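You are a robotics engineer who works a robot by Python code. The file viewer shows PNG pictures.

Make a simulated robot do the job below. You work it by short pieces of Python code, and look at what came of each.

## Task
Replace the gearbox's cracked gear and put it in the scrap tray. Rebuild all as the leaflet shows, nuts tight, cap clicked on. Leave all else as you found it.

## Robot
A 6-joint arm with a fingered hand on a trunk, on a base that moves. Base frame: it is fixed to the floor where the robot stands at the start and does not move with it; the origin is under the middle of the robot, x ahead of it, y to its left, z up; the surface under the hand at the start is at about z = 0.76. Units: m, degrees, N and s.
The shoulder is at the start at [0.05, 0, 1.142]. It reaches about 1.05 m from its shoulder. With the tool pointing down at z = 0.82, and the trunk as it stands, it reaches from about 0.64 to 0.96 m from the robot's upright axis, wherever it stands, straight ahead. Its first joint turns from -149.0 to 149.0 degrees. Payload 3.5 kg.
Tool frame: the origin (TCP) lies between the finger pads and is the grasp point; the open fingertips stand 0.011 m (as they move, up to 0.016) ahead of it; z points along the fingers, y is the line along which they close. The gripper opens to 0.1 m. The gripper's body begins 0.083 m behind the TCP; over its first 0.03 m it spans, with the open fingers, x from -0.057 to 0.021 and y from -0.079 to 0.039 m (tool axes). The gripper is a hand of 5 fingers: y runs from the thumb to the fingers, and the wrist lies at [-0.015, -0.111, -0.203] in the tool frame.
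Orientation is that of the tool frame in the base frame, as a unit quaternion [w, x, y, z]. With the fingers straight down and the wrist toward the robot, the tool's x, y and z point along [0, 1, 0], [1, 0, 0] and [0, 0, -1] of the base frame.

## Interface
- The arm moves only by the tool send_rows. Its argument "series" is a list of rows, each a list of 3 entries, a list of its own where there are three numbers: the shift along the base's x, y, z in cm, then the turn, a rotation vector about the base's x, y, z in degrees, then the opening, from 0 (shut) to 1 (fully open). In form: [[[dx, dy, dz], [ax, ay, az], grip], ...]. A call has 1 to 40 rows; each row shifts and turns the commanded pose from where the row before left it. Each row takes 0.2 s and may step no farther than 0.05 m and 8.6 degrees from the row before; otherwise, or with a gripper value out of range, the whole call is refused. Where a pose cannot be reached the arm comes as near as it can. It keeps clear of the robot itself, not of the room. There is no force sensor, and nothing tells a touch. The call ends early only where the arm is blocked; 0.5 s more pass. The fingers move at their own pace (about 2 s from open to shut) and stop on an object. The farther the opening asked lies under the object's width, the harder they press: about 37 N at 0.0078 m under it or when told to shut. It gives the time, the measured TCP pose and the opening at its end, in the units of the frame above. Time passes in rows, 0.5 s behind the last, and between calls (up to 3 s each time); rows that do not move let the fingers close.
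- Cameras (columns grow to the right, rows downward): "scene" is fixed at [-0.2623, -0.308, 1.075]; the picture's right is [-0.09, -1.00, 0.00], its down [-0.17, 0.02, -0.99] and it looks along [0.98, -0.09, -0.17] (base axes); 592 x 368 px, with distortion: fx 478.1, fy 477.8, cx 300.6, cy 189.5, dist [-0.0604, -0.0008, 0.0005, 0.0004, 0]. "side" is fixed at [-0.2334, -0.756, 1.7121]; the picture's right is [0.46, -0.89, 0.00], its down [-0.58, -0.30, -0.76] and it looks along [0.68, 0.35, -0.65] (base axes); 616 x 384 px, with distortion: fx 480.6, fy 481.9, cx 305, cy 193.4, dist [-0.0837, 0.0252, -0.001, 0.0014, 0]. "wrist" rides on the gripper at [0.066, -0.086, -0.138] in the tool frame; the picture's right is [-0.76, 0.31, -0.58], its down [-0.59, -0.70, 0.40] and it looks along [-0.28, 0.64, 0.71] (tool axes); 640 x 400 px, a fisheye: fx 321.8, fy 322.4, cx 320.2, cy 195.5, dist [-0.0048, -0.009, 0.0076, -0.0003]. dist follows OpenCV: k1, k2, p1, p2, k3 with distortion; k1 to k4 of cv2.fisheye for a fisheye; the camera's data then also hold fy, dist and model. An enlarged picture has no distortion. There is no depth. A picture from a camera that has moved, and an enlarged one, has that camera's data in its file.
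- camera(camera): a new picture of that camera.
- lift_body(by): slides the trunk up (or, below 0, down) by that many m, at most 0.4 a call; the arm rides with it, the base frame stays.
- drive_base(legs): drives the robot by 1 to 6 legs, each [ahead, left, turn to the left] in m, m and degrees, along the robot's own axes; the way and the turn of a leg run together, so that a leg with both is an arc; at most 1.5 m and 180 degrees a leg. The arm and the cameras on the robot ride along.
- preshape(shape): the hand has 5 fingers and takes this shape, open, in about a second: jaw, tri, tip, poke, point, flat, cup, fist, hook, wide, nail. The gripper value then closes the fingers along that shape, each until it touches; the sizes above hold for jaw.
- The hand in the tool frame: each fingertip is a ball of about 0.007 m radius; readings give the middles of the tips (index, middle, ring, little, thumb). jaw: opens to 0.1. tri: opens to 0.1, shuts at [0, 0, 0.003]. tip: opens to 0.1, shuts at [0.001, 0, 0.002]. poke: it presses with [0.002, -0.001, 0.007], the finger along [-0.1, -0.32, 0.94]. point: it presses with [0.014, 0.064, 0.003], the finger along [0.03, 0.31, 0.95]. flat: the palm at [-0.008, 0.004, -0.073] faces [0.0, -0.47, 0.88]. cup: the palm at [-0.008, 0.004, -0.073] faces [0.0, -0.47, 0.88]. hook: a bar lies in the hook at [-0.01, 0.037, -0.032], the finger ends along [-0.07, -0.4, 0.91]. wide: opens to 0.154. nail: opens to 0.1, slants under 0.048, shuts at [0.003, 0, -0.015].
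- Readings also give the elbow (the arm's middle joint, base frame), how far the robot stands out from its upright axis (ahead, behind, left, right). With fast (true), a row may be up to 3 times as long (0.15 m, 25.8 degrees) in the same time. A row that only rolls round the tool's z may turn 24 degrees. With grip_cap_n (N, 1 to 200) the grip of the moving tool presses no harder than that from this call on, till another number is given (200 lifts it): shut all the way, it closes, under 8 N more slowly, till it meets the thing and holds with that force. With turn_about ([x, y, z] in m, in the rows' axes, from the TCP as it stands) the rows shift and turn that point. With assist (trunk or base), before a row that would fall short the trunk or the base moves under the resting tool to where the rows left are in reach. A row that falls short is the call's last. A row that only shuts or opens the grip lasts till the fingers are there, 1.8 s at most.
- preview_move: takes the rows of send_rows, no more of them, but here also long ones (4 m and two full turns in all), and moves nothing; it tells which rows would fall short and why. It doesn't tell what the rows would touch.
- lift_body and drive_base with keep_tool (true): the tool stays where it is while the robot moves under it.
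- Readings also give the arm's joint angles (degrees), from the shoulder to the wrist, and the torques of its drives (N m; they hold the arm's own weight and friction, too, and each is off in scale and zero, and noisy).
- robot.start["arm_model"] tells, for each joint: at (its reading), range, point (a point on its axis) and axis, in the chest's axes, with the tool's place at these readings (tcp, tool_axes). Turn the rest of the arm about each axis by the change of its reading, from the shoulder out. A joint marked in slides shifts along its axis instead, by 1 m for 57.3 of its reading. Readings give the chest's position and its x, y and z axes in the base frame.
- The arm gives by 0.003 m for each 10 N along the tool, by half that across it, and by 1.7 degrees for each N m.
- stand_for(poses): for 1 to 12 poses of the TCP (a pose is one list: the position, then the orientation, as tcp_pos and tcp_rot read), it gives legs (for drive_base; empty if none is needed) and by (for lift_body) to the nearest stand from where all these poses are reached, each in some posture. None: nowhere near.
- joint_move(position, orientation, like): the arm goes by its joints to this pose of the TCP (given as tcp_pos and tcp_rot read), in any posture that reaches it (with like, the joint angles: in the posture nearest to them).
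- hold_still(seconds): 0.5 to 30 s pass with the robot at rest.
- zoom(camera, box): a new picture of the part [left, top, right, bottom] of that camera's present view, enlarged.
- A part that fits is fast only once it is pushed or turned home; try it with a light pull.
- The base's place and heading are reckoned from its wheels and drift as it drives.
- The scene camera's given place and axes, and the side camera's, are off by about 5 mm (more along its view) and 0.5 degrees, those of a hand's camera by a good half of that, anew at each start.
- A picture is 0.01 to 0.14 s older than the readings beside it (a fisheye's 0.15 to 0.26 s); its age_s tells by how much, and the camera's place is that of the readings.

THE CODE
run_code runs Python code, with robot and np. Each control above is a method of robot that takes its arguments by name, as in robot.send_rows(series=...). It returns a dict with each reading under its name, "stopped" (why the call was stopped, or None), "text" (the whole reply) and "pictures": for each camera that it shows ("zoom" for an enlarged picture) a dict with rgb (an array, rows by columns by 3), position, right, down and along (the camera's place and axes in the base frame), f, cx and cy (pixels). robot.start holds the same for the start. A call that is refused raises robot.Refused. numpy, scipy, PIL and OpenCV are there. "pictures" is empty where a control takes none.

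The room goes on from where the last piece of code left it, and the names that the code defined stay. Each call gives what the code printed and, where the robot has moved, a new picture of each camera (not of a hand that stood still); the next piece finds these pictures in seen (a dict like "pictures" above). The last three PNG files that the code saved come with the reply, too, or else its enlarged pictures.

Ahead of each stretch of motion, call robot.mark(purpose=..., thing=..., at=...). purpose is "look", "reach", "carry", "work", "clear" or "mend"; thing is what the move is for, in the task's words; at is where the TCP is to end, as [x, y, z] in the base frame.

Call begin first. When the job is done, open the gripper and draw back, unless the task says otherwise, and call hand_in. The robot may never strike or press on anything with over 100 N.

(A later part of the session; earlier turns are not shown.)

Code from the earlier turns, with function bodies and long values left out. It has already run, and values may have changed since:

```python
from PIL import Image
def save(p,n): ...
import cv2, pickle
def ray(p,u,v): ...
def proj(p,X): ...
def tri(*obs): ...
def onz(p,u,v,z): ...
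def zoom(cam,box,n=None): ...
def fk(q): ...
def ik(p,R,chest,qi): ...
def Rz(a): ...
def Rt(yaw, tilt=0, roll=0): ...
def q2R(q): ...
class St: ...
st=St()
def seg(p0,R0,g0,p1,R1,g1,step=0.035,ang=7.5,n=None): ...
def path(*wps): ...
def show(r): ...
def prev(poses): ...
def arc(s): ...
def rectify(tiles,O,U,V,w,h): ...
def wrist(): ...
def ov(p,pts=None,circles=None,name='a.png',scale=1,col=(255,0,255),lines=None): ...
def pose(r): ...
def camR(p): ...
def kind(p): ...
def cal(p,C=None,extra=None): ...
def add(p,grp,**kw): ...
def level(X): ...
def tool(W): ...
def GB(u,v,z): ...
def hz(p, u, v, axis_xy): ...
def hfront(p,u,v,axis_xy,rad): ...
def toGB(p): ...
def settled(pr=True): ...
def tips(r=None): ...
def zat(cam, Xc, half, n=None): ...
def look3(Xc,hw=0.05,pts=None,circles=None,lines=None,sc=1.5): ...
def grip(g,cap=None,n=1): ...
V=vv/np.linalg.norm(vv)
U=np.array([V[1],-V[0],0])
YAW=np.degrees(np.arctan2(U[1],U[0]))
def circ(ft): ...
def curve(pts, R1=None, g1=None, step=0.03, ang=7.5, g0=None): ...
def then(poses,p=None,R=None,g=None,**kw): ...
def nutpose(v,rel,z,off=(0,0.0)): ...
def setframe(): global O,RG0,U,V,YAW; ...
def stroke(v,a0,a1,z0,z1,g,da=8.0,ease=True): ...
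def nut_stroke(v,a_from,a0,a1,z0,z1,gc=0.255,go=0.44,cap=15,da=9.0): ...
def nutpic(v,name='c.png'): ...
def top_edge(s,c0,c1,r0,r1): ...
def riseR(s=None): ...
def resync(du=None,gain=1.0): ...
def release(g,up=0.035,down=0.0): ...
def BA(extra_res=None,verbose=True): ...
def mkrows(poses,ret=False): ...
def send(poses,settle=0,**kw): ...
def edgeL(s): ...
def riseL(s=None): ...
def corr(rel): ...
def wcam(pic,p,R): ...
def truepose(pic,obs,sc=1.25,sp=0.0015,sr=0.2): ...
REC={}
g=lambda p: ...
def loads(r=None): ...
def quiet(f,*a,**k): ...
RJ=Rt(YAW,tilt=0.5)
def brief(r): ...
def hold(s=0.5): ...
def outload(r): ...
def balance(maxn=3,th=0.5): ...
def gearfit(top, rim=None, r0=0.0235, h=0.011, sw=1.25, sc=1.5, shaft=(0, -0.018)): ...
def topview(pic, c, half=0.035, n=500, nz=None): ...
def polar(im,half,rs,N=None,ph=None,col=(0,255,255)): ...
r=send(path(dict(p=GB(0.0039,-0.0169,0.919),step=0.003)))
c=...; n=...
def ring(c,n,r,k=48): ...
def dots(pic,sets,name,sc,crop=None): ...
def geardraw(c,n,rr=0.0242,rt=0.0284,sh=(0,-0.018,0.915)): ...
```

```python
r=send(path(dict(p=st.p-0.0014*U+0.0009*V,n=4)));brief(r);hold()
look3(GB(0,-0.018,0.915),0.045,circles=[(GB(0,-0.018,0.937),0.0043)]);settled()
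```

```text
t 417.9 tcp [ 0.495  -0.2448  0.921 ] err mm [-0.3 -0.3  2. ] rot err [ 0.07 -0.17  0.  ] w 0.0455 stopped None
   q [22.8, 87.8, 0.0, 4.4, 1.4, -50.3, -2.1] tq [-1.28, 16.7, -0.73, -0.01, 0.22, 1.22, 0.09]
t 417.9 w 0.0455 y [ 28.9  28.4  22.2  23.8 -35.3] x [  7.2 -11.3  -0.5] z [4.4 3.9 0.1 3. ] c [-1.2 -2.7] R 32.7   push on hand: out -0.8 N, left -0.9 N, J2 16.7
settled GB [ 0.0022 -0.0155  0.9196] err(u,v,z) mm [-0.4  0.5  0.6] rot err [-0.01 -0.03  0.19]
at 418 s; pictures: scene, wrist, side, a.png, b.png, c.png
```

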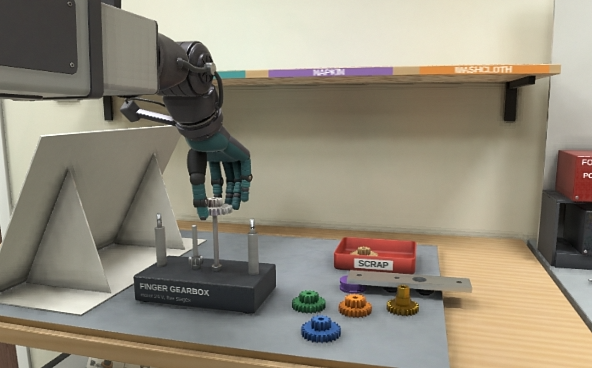

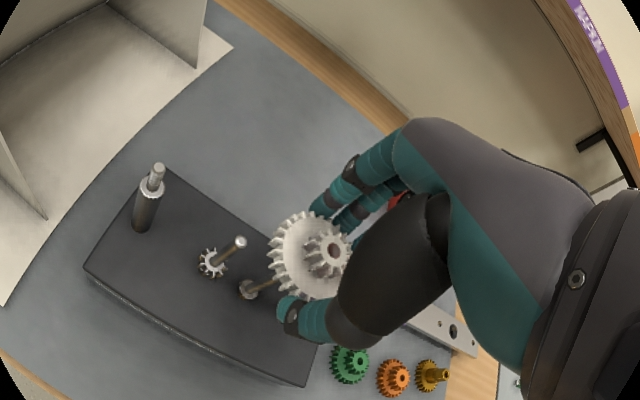

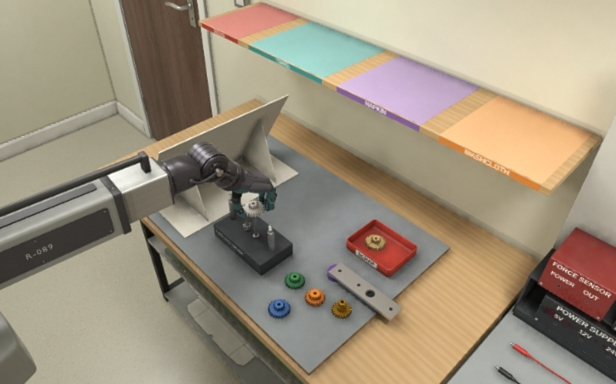

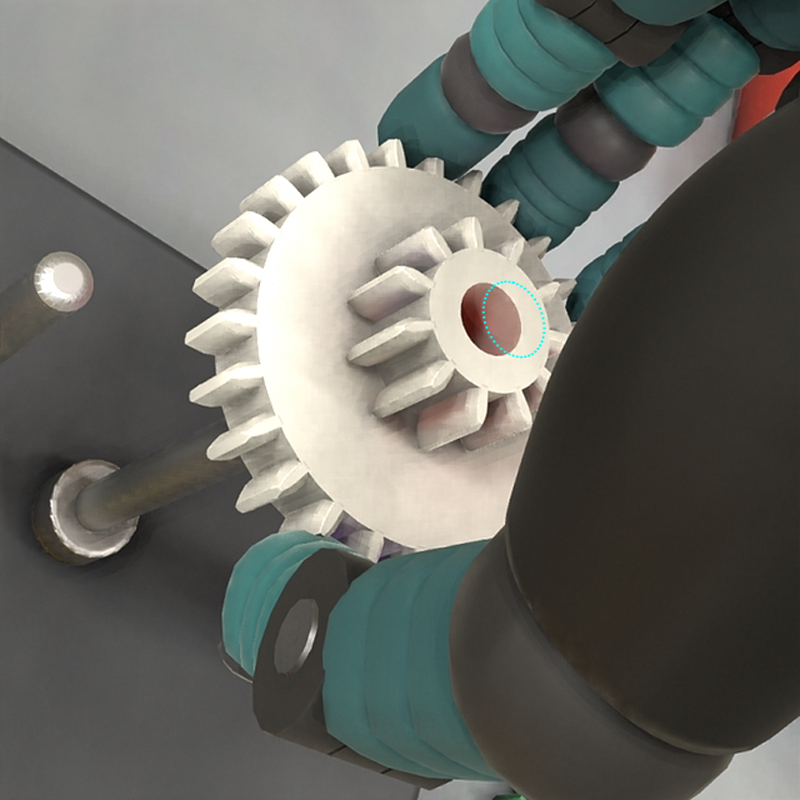

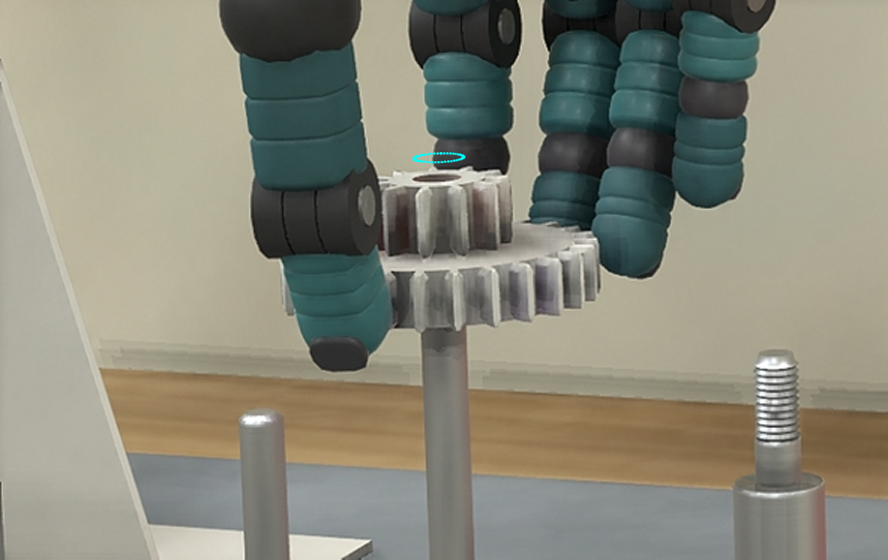

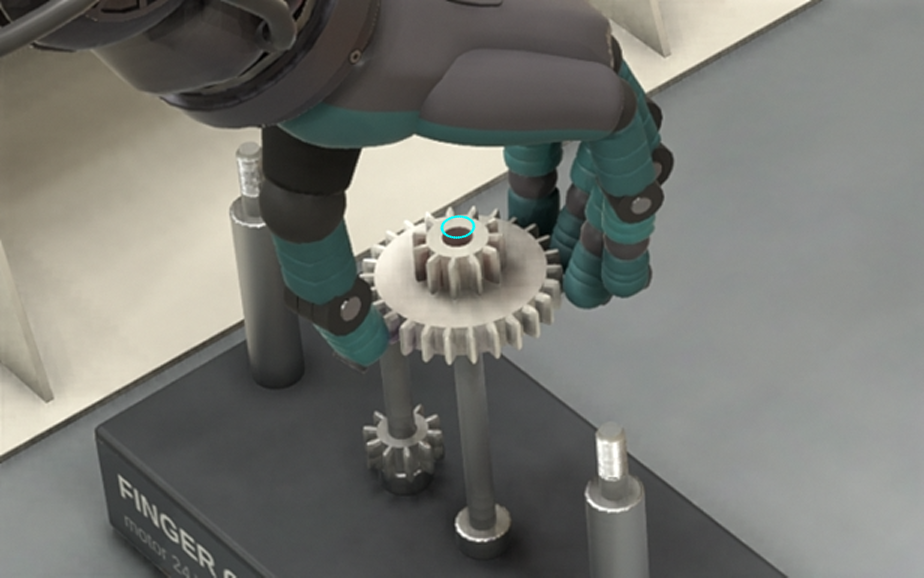

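```python
r=send(path(dict(p=GB(0.0028,-0.0166,0.905),step=0.0035)));brief(r)
if r['joint torques'][1]>15:
    r=send(path(dict(p=GB(0.0026,-0.0168,0.847),step=0.009)));brief(r)
hold()
look3(GB(0,-0.005,0.842),0.045,circles=[(GB(0,-0.018,0.861),0.0043)]);settled()
```

```text
t 419.7 tcp [ 0.4955 -0.2449  0.9052] err mm [0.2 0.2 0.2] rot err [ 0.07 -0.17  0.09] w 0.045 stopped None
   q [22.8, 86.4, 0.0, 4.5, 1.5, -48.9, -2.3] tq [-0.22, 16.9, -0.59, 0.84, -0.12, 1.52, 0.04]
t 419.7 w 0.045 y [ 28.9  29.8  22.2  23.8 -34.1] x [  7.2 -10.6   0.4] z [4.4 4.1 0.1 2.9] c [-3.3 -1.8] R 32.5   push on hand: out -2.2 N, left 0.6 N, J2 16.9
t 421.5 tcp [ 0.4956 -0.2439  0.8467] err mm [ 0.5  1.3 -0.3] rot err [ 0.07 -0.17  0.  ] w 0.0448 stopped None
   q [22.8, 80.5, 0.0, 4.9, 1.6, -43.0, -2.4] tq [-1.3, 17.11, -0.79, -0.8, 0.16, 1.73, 0.14]
t 421.5 w 0.0448 y [ 28.9  29.8  22.2  23.8 -33.9] x [  7.2 -10.6  -1. ] z [4.4 4.1 0.1 3. ] c [-3.3 -1.7] R 32.3   push on hand: out -3.5 N, left -1.0 N, J2 17.1
settled GB [ 0.002  -0.0159  0.8469] err(u,v,z) mm [-0.6  0.9 -0.1] rot err [ 0.03 -0.09  0.13]
at 422 s; pictures: scene, wrist, side, a.png, b.png, c.png
```

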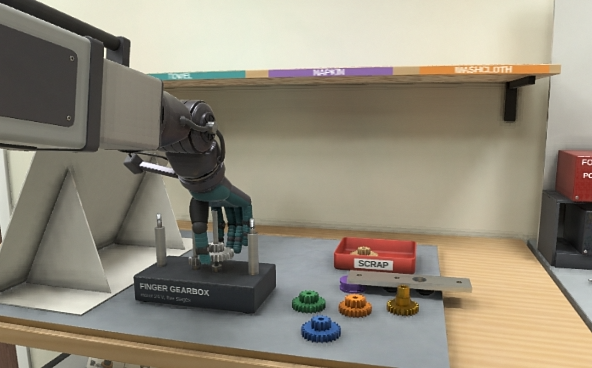

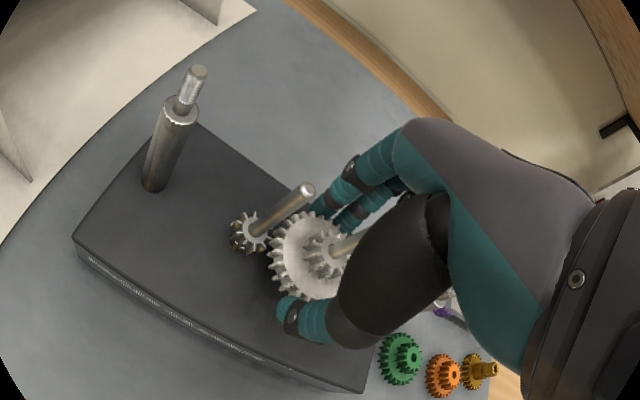

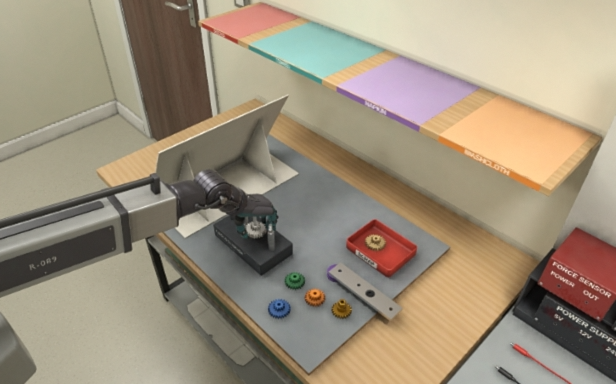

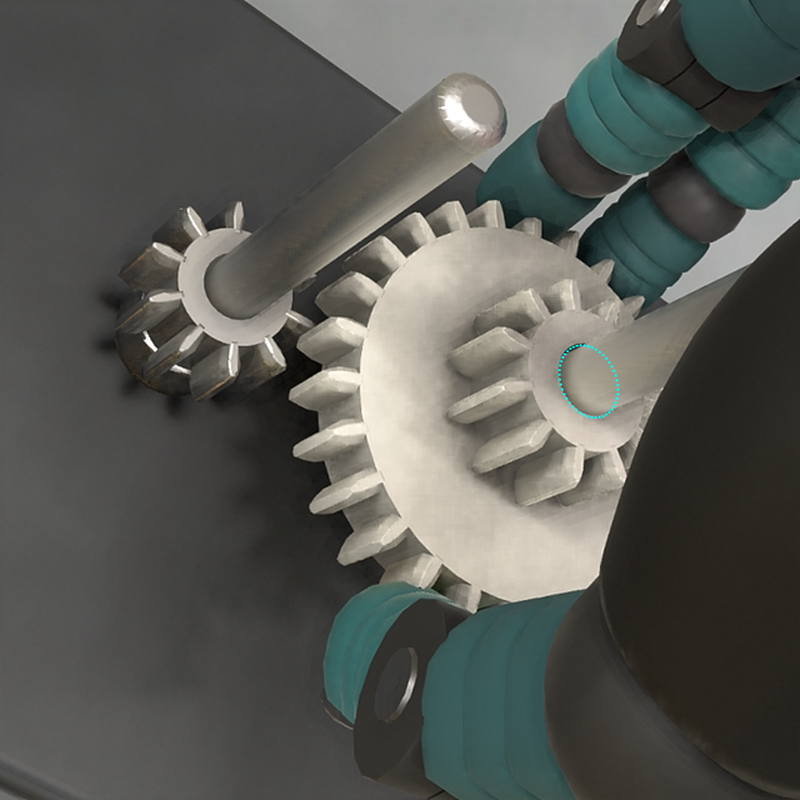

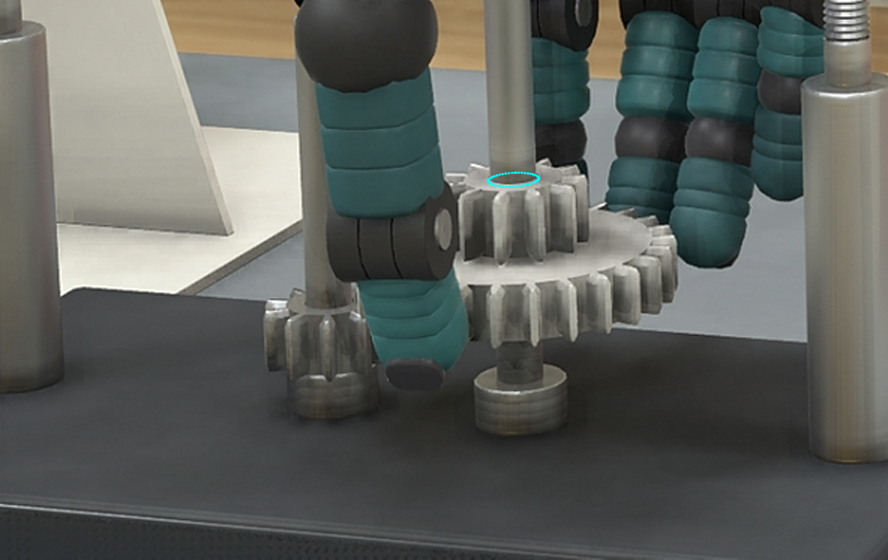

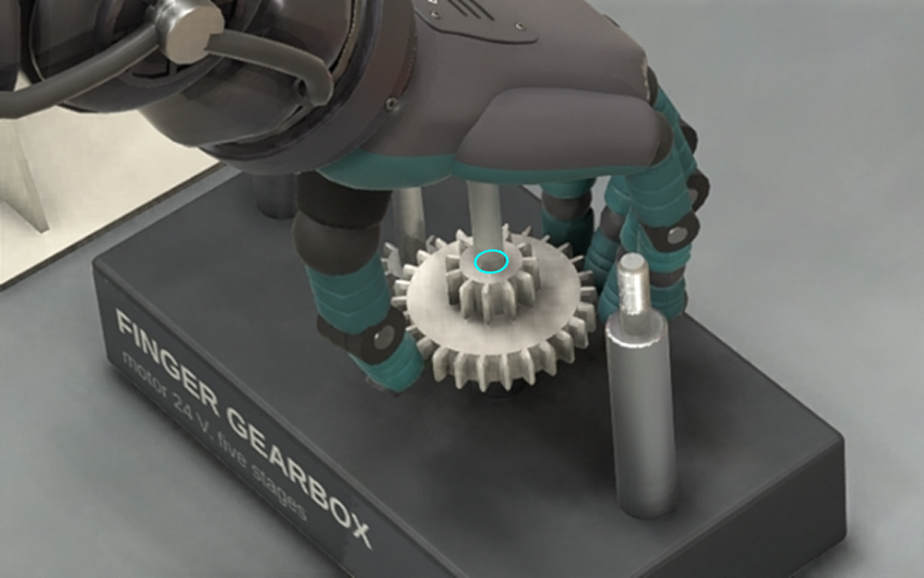

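```python
st.zw=truepose(st.zw,[(GB(0,0.018,0.8882),(477,104)),(GB(0,-0.018,0.861),(590,380))],sp=0.002)
a=topview(st.zw,GB(0,0.018,0.8357),0.018);b=topview(st.zw,GB(0,-0.018,0.849),0.034)
Image.fromarray(np.hstack([polar(a,0.018,[0.0135],10,24.3),polar(b,0.034,[0.031],28,87.9+360/56)])).save('a.png')
```

```text
true GB [ 0.0025 -0.0162  0.8461] true-cmd mm [-0.1  0.5 -0.9] res [ 0.2  0.  -0.3  0. ]
at 422 s; pictures: a.png
```

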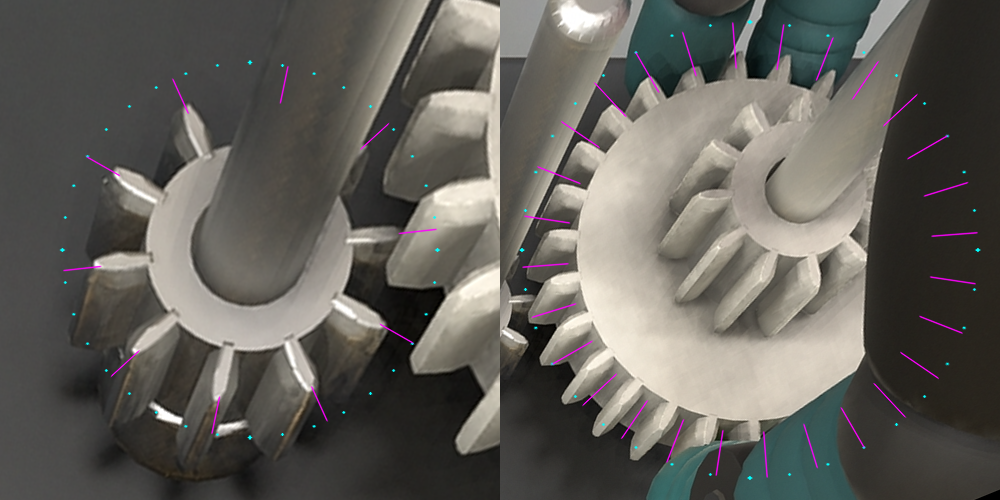

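```python
r=send(path(dict(p=GB(0.0020,-0.0168,0.8445),R=Rt(YAW-6,tilt=0.5),n=2),dict(p=GB(0.0020,-0.0168,0.8352),step=0.003)));brief(r)
hold()
look3(GB(0,-0.005,0.838),0.045,circles=[(GB(0,-0.018,0.8467),0.0043)]);settled()
```

```text
t 423.5 tcp [ 0.4953 -0.2439  0.8373] err mm [0.8 1.1 2.1] rot err [ 0.08 -0.18  0.12] w 0.0448 stopped None
   q [21.9, 79.3, 0.0, 4.9, -2.8, -41.7, 4.8] tq [-1.25, 16.71, -0.67, -4.38, 0.11, 1.26, 0.09]
t 423.5 w 0.0448 y [ 28.9  29.8  22.2  23.8 -34.8] x [  7.2 -10.6  -0.3] z [4.4 4.1 0.1 2.9] c [-3.3 -2.2] R 32.8   push on hand: out -0.5 N, left -0.9 N, J2 16.7
settled GB [ 0.0028 -0.0151  0.8359] err(u,v,z) mm [0.8 1.7 0.7] rot err [ 0.1  -0.16  0.18]
at 424 s; pictures: scene, wrist, side, a.png, b.png, c.png
```

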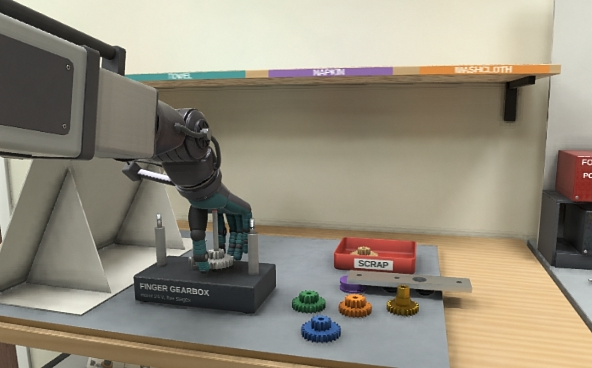

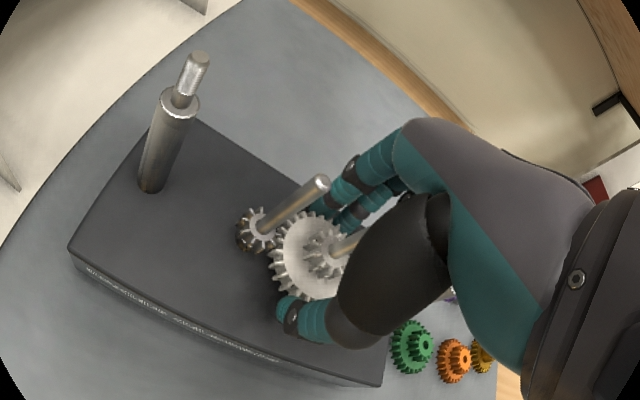

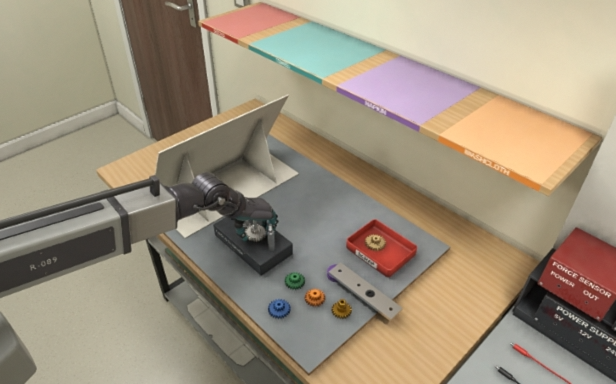

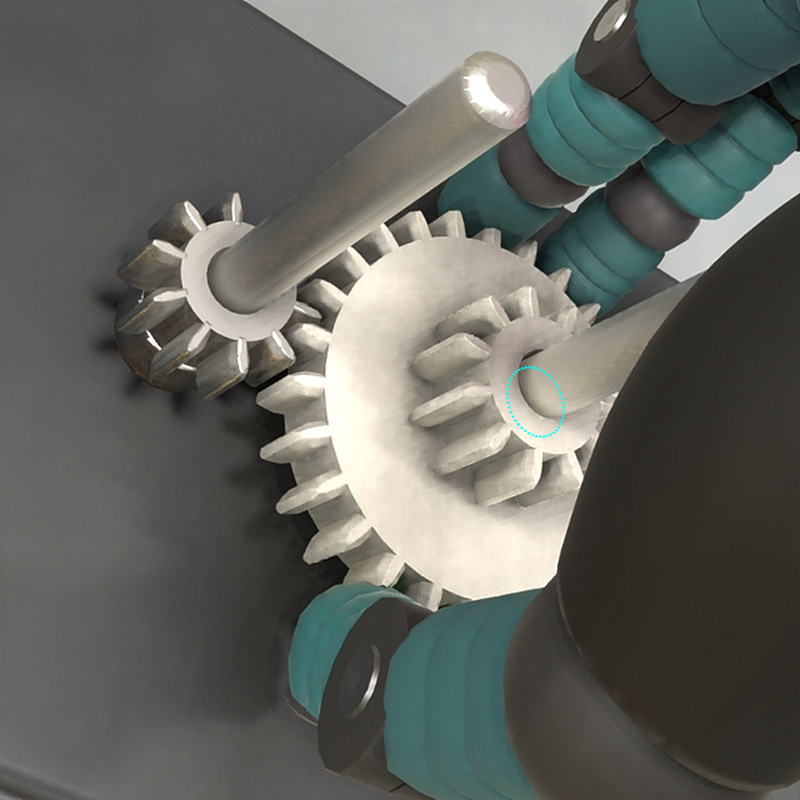

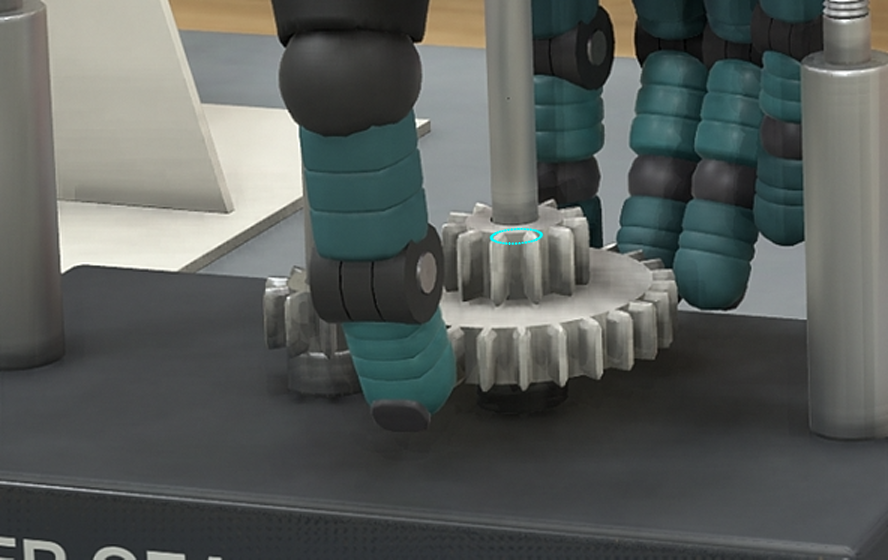

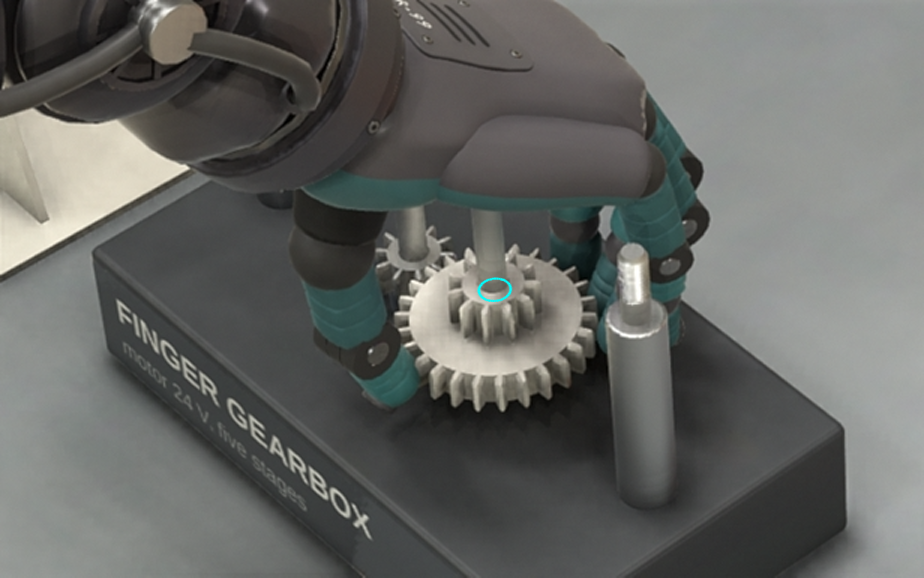

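```python
robot.mark(purpose='clear',thing='spare gear',at=list(GB(0.002,-0.0168,0.88)))
r=send([(st.p,st.R,0.66)]);brief(r)
r=send(path(dict(p=GB(0.002,-0.0168,0.875),step=0.014)))
hold()
look3(GB(0,-0.005,0.838),0.045,circles=[(GB(0,-0.018,0.8467),0.0043)])
G0={'yellow':(-0.005,-0.31,0.81),'orange':(-0.005,-0.24,0.794),'green':(-0.005,-0.17,0.794),'blue':(-0.09,-0.205,0.794)}
zs=zat('scene',GB(-0.05,-0.205,0.79),0.08);zd=zat('side',GB(-0.04,-0.205,0.79),0.125)
cs=[(GB(*g),0.0043) for g in G0.values()]
ov(zs,None,cs,'b.png',1.5);ov(zd,None,cs,'c.png',1.5);pass
```

```text
t 425.4 tcp [ 0.4967 -0.2439  0.835 ] err mm [ 2.2  1.1 -0.2] rot err [ 0.08 -0.18  0.12] w 0.0651 stopped None
   q [21.9, 79.2, 0.0, 4.9, -2.8, -41.7, 4.8] tq [-0.86, 16.76, -0.68, -4.71, -0.03, 1.0, 0.06]
t 425.4 w 0.0651 y [ 40.1  40.1  40.5  41.3 -42.2] x [  6. -11.   0.] z [ 3.9  3.7 -0.1  2.5] c [-2.5 -0.6] R 41.6   push on hand: out -0.2 N, left -0.3 N, J2 16.8
t 426.5 tcp [ 0.495  -0.2426  0.8748] err mm [ 0.5  2.4 -0.2] rot err [ 0.14 -0.28 -0.04] w 0.0654 stopped None
   q [21.9, 83.3, 0.0, 4.5, -2.7, -45.7, 4.6] tq [-0.96, 17.06, -0.56, -3.12, 0.03, 0.92, 0.05]
at 427 s; pictures: scene, wrist, side, a.png, b.png, c.png
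```

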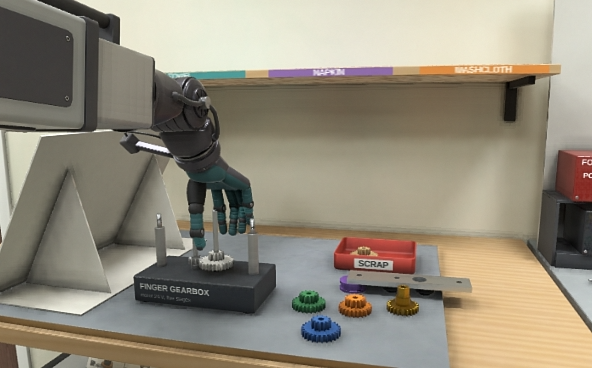

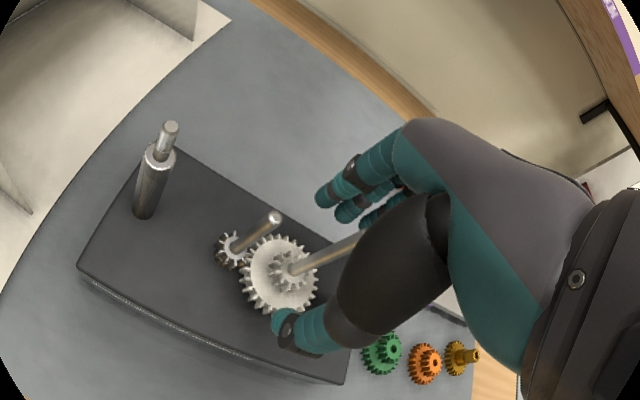

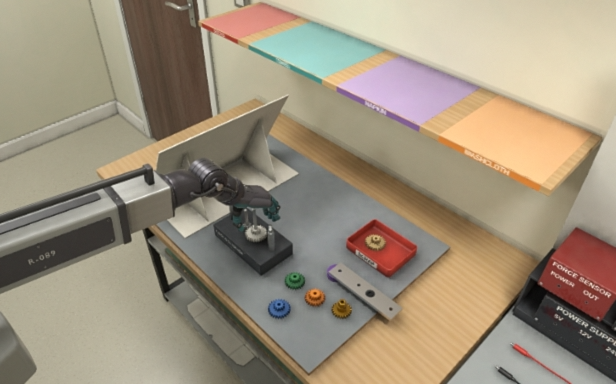

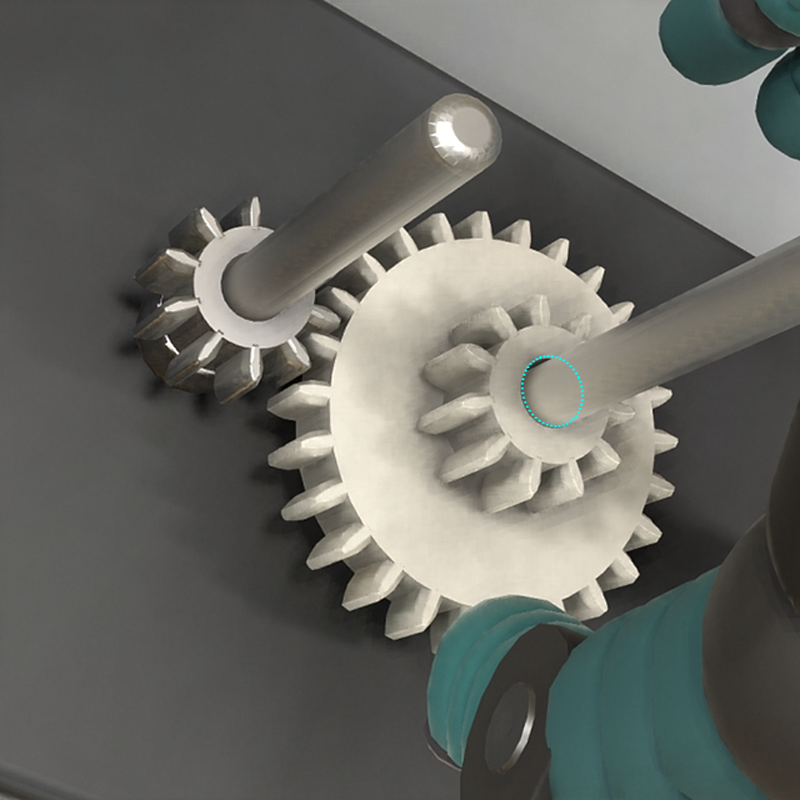

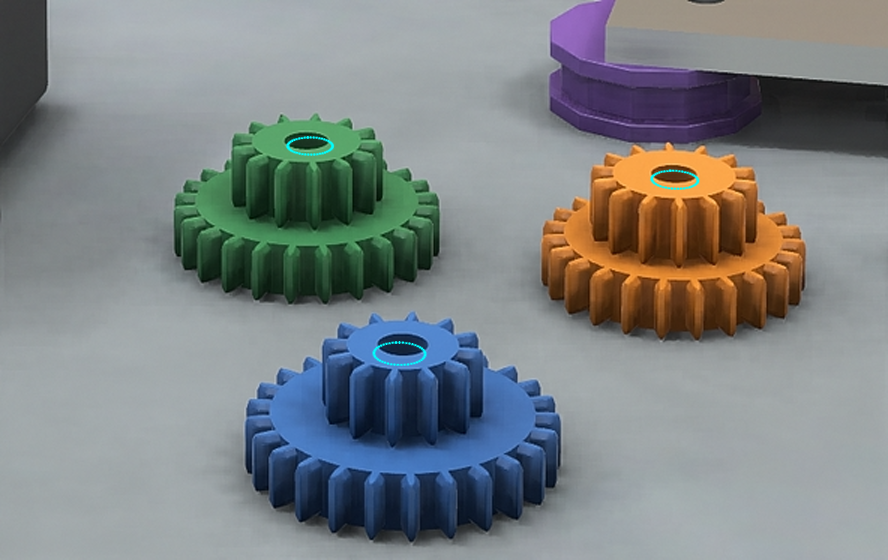

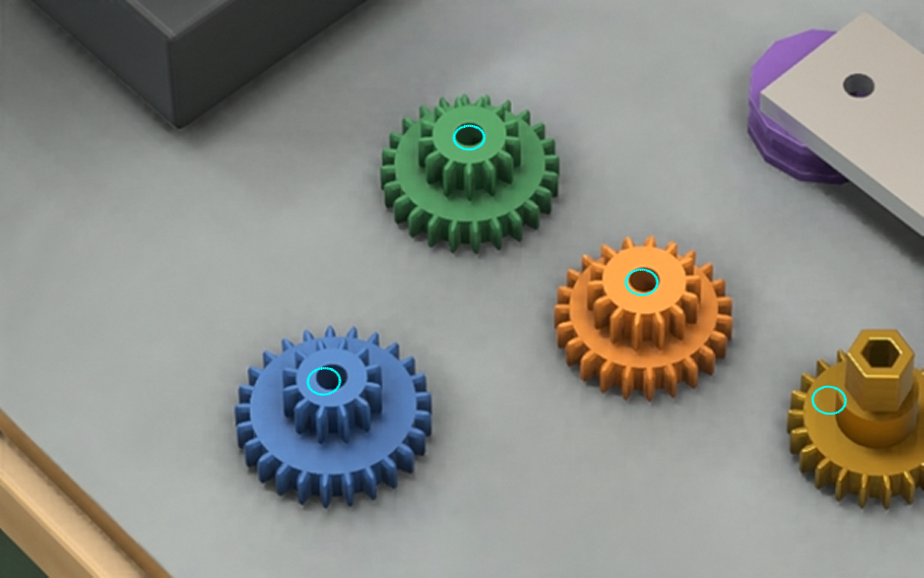

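```python
GP={}
for k,a,b in [('blue',(402,345),(330,378)),('green',(309,141),(469,134)),('orange',(674,174),(643,279))]:
    x,e=tri((zs,(a[0]+.5)/1.5-.5,(a[1]+.5)/1.5-.5),(zd,(b[0]+.5)/1.5-.5,(b[1]+.5)/1.5-.5));GP[k]=toGB(x);print(k,GP[k],e)
print('yellow',toGB(onz(zd,881/1.5,352/1.5,0.8105)))
settled();zwW=truepose(st.zw,[(GB(0,0.018,0.8882),(469,127)),(GB(0,-0.018,0.8467),(553,391))],sp=0.002)
a=topview(zwW,GB(0,-0.018,0.8467),0.02)
Image.fromarray(polar(a,0.02,[0.017])).save('c.png')
u,v,_=GP['blue']
robot.mark(purpose='reach',thing='blue gear',at=list(GB(u+0.002,v+0.001,0.7842)))
P=curve([GB(0.002,-0.0168,0.955),GB(-0.03,-0.10,0.955),GB(u+0.002,v+0.001,0.90),GB(u+0.002,v+0.001,0.81)],R1=RJ,g1=0.64,step=0.035)
print(np.array([toGB(p[0]) for p in P]).round(3))
r=send(P);hold()
st.zw=zat('wrist',GB(u,v,0.794),0.05);ov(st.zw,None,[(GB(u,v,0.7948),0.0043)],'a.png',1.25);settled()
```

```text
blue [-0.0882 -0.2054  0.7945] [0.0003, 0.0003]
green [-0.0046 -0.1697  0.7947] [0.0, 0.0]
orange [-0.0043 -0.2399  0.7947] [0.0001, 0.0001]
yellow [ 0.0159 -0.3093  0.8105]
settled GB [ 0.0006 -0.0153  0.8756] err(u,v,z) mm [-1.4  1.5  0.6] rot err [-0.02 -0.19  0.01]
true GB [ 0.0011 -0.0156  0.8749] true-cmd mm [-0.8  1.2 -0.1] res [ 0.3 -0.2 -0.4  0.3]
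[[ 0.002 -0.017  0.892]
 [ 0.002 -0.017  0.914]
 [-0.    -0.023  0.94 ]
 [-0.01  -0.047  0.954]
 [-0.022 -0.077  0.954]
 [-0.035 -0.108  0.947]
 [-0.05  -0.137  0.935]
 [-0.065 -0.164  0.921]
 [-0.077 -0.187  0.901]
 [-0.085 -0.201  0.876]
 [-0.086 -0.204  0.849]
 [-0.086 -0.204  0.827]
 [-0.086 -0.204  0.81 ]]
t 430.1 tcp [ 0.3487 -0.391   0.8118] err mm [-0.2  1.6  1.8] rot err [ 0.03 -0.33  0.07] w 0.0655 stopped None
   q [45.0, 76.0, 0.0, 3.1, 22.7, -43.4, -37.8] tq [-1.15, 16.13, -0.65, -6.52, 0.29, 0.82, 0.09]
settled GB [-0.0862 -0.2024  0.8125] err(u,v,z) mm [-0.   2.   2.5] rot err [-0.24 -0.24  0.08]
at 431 s; pictures: scene, wrist, side, c.png, a.png
```

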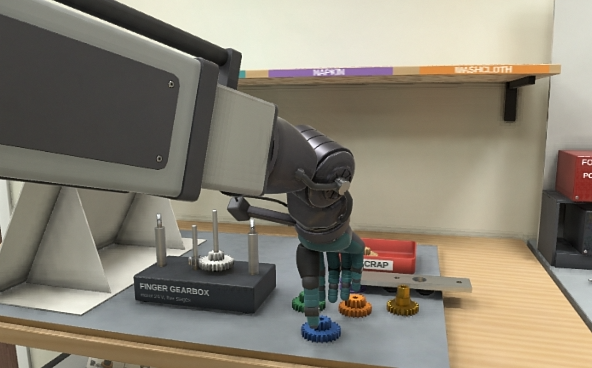

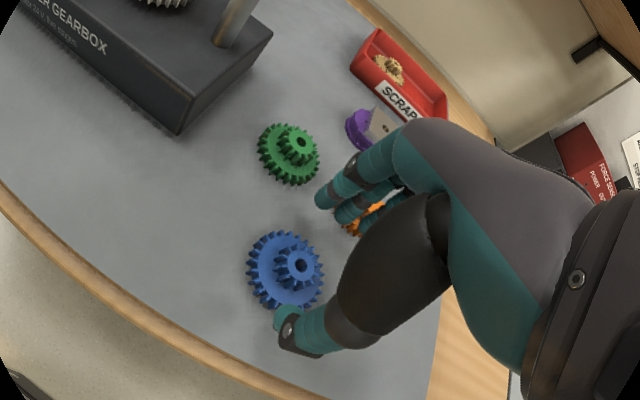

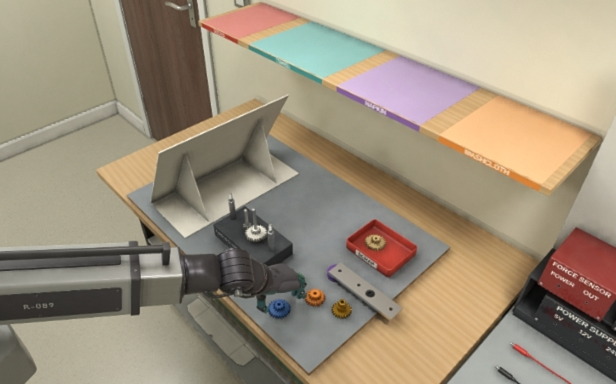

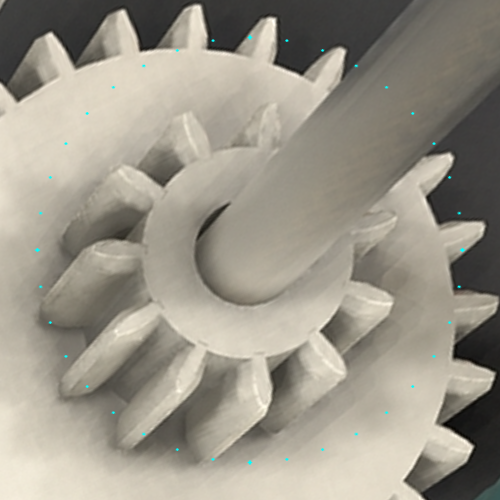

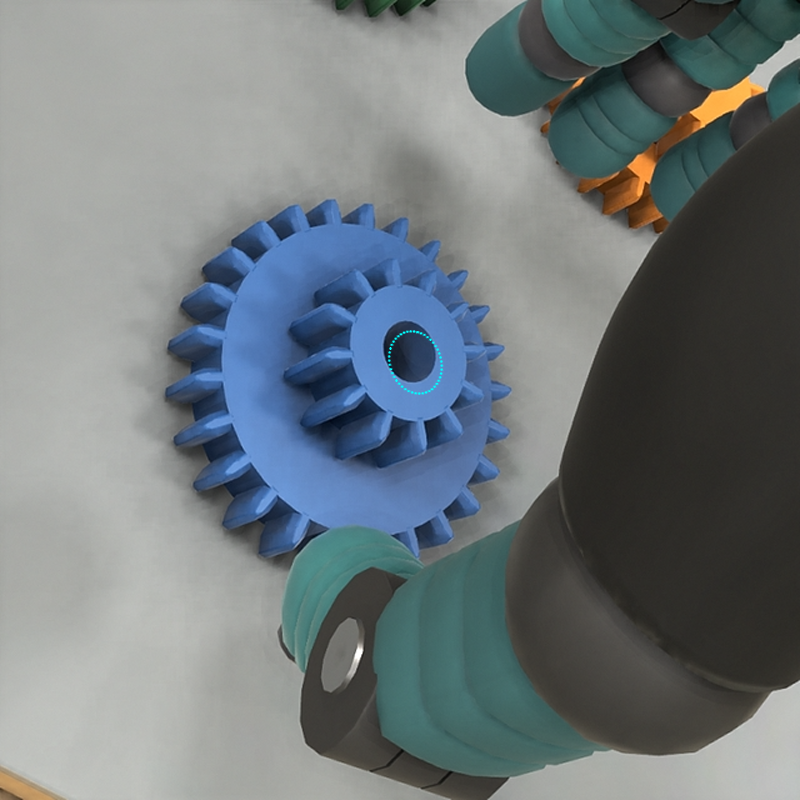

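```python
def px(a,s): return ((a[0]+.5)/s-.5,(a[1]+.5)/s-.5)
x=onz(st.zw,*px((409,351),1.25),0.7948);p,R=tool(st.zw) if False else (st.mp,st.mR)
print('gear',toGB(x),'rel. hand (u,v) mm',((toGB(x)-toGB(st.mp))*1000).round(1))
b=topview(st.zw,x-[0,0,0.012],0.032,700)
Image.fromarray(polar(b,0.032,[0.030],25,3.6)).save('a.png')
```

```text
gear [-0.0874 -0.2039  0.7948] rel. hand (u,v) mm [ -1.2  -1.5 -17.7]
at 431 s; pictures: a.png
```

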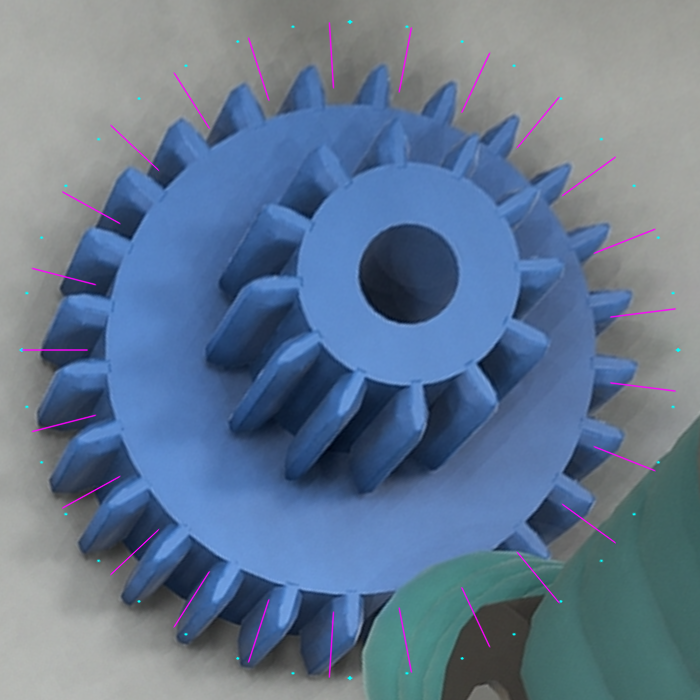

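```python
q=toGB(st.p)
r=send(path(dict(p=GB(q[0]+0.0006,q[1]+0.0008,0.792),step=0.01),dict(p=GB(q[0]+0.0006,q[1]+0.0008,0.7838),step=0.005)))
r=quiet(grip,0.26,cap=5); brief(r)
r=hold(1.0); brief(r);settled()
look3(GB(u,v,0.79),0.05,circles=[(GB(u,v,0.7948),0.0043)])
```

```text
t 431.6 tcp [ 0.3501 -0.3905  0.7847] err mm [0.4 1.5 0.9] rot err [-0.03 -0.24 -0.09] w 0.0657 stopped None
   q [44.9, 73.2, 0.0, 3.6, 23.9, -40.8, -39.4] tq [-0.87, 15.11, -0.68, -6.85, 0.24, 0.7, 0.05]
t 432.9 w 0.0456 y [ 27.9  29.3  21.6  23.6 -33.4] x [  5.9 -11.2  -0.2] z [4.  3.7 0.3 3.5] c [-5.2 -2. ] R 31.8   push on hand: out 1.2 N, left -0.8 N, J2 14.8
t 433.9 w 0.0442 y [ 27.9  29.3  19.8  22.  -33.6] x [  5.9 -11.2   0.5] z [ 4.   3.7 -0.4  2.7] c [-5.2 -2.1] R 32.0   push on hand: out 2.2 N, left -0.1 N, J2 14.1
settled GB [-0.0855 -0.2022  0.785 ] err(u,v,z) mm [0.1 1.3 1.2] rot err [-0.11 -0.07 -0.05]
at 434 s; pictures: scene, wrist, side, a.png, b.png, c.png
```

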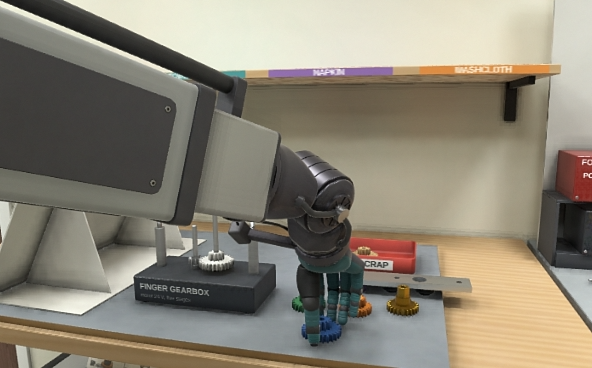

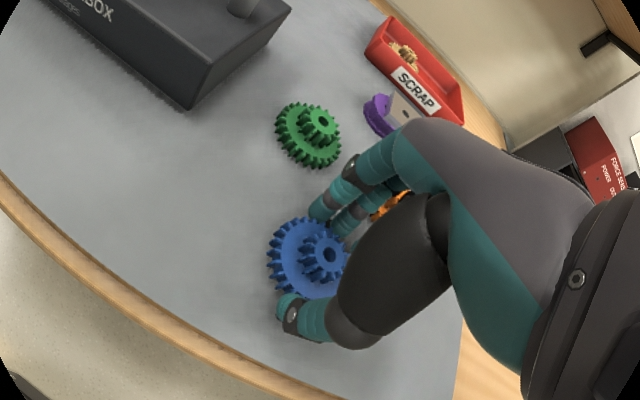

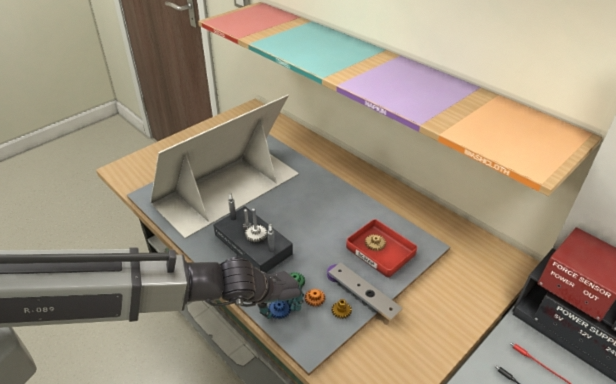

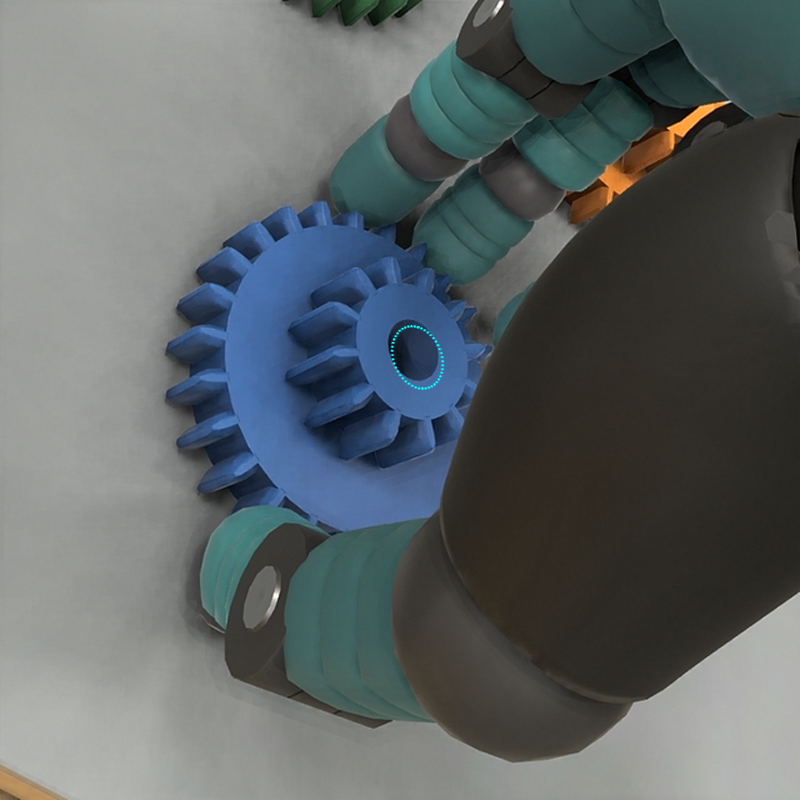

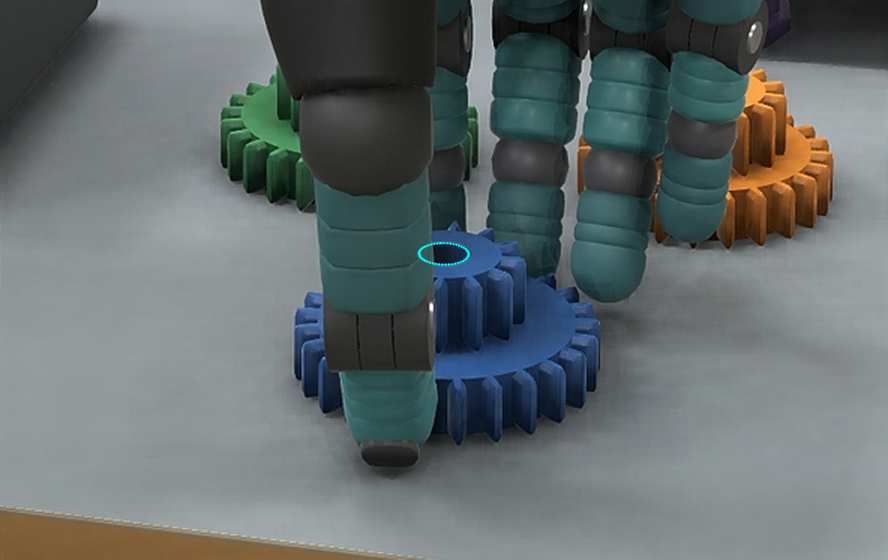

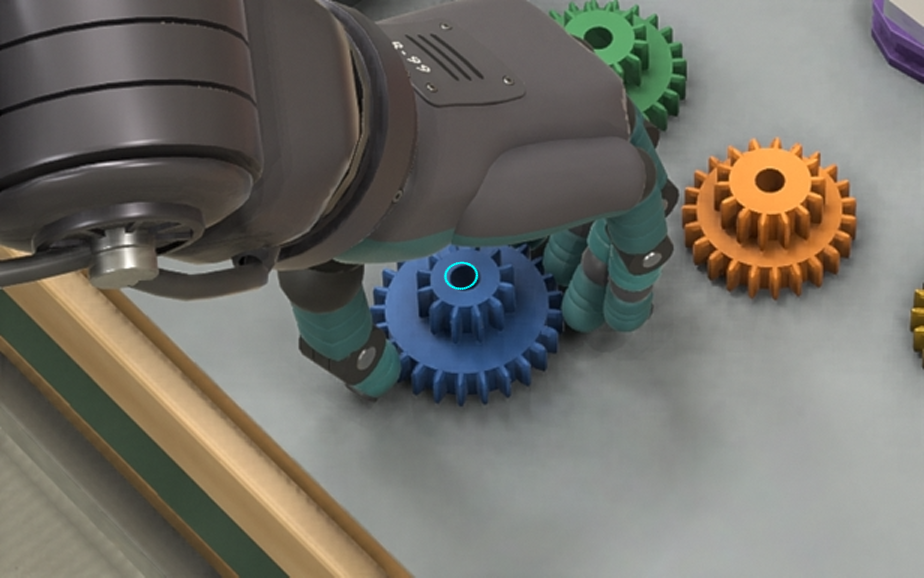

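```python
REC['blue_grip']=st.zw
robot.mark(purpose='carry',thing='blue gear',at=list(GB(0.0025,0.0195,0.847)))
r=send(path(dict(p=st.p+[0,0,0.024],step=0.008)));brief(r)
if r['width']>0.036:
    P=curve([GB(u+0.002,v+0.001,0.90),GB(-0.07,-0.13,0.953),GB(-0.01,0.01,0.955),GB(0.0025,0.0195,0.945),GB(0.0025,0.0195,0.9045)],R1=Rt(YAW-3.8,tilt=0.5),step=0.028)
    r=send(P);brief(r)
hold()
look3(GB(0,0.018,0.895),0.05,circles=[(GB(0,0.018,0.9135),0.0043)]);settled()
```

```text
t 434.9 tcp [ 0.3495 -0.3909  0.8077] err mm [-0.2  1.1 -0.1] rot err [-0.13 -0.3   0.07] w 0.0438 stopped None
   q [44.9, 75.6, 0.0, 3.2, 22.8, -43.0, -38.0] tq [-0.85, 15.45, -0.75, -6.24, 0.3, 0.93, 0.08]
t 434.9 w 0.0438 y [ 27.7  28.3  19.8  22.  -33.6] x [  6.4 -11.2   0.5] z [ 3.7  4.5 -0.4  2.7] c [-3.4 -2.3] R 31.6   push on hand: out 0.8 N, left -0.3 N, J2 15.4
t 438.8 tcp [ 0.508  -0.2102  0.9037] err mm [ 0.9  0.8 -0.8] rot err [ 0.2   0.04 -0.17] w 0.0429 stopped None
   q [18.7, 86.3, 0.0, 4.4, -3.4, -49.0, 5.7] tq [-0.85, 17.26, -0.61, -1.85, -0.04, 1.05, 0.05]
t 438.8 w 0.0429 y [ 27.7  28.3  19.8  22.  -33. ] x [  6.4 -11.2   0.3] z [ 3.7  4.5 -0.4  3.1] c [-3.4 -2. ] R 31.3   push on hand: out 0.4 N, left -0.3 N, J2 17.3
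settled GB [0.0031 0.0194 0.9048] err(u,v,z) mm [ 0.6 -0.1  0.3] rot err [-0.09  0.09  0.08]
at 439 s; pictures: scene, wrist, side, a.png, b.png, c.png
```

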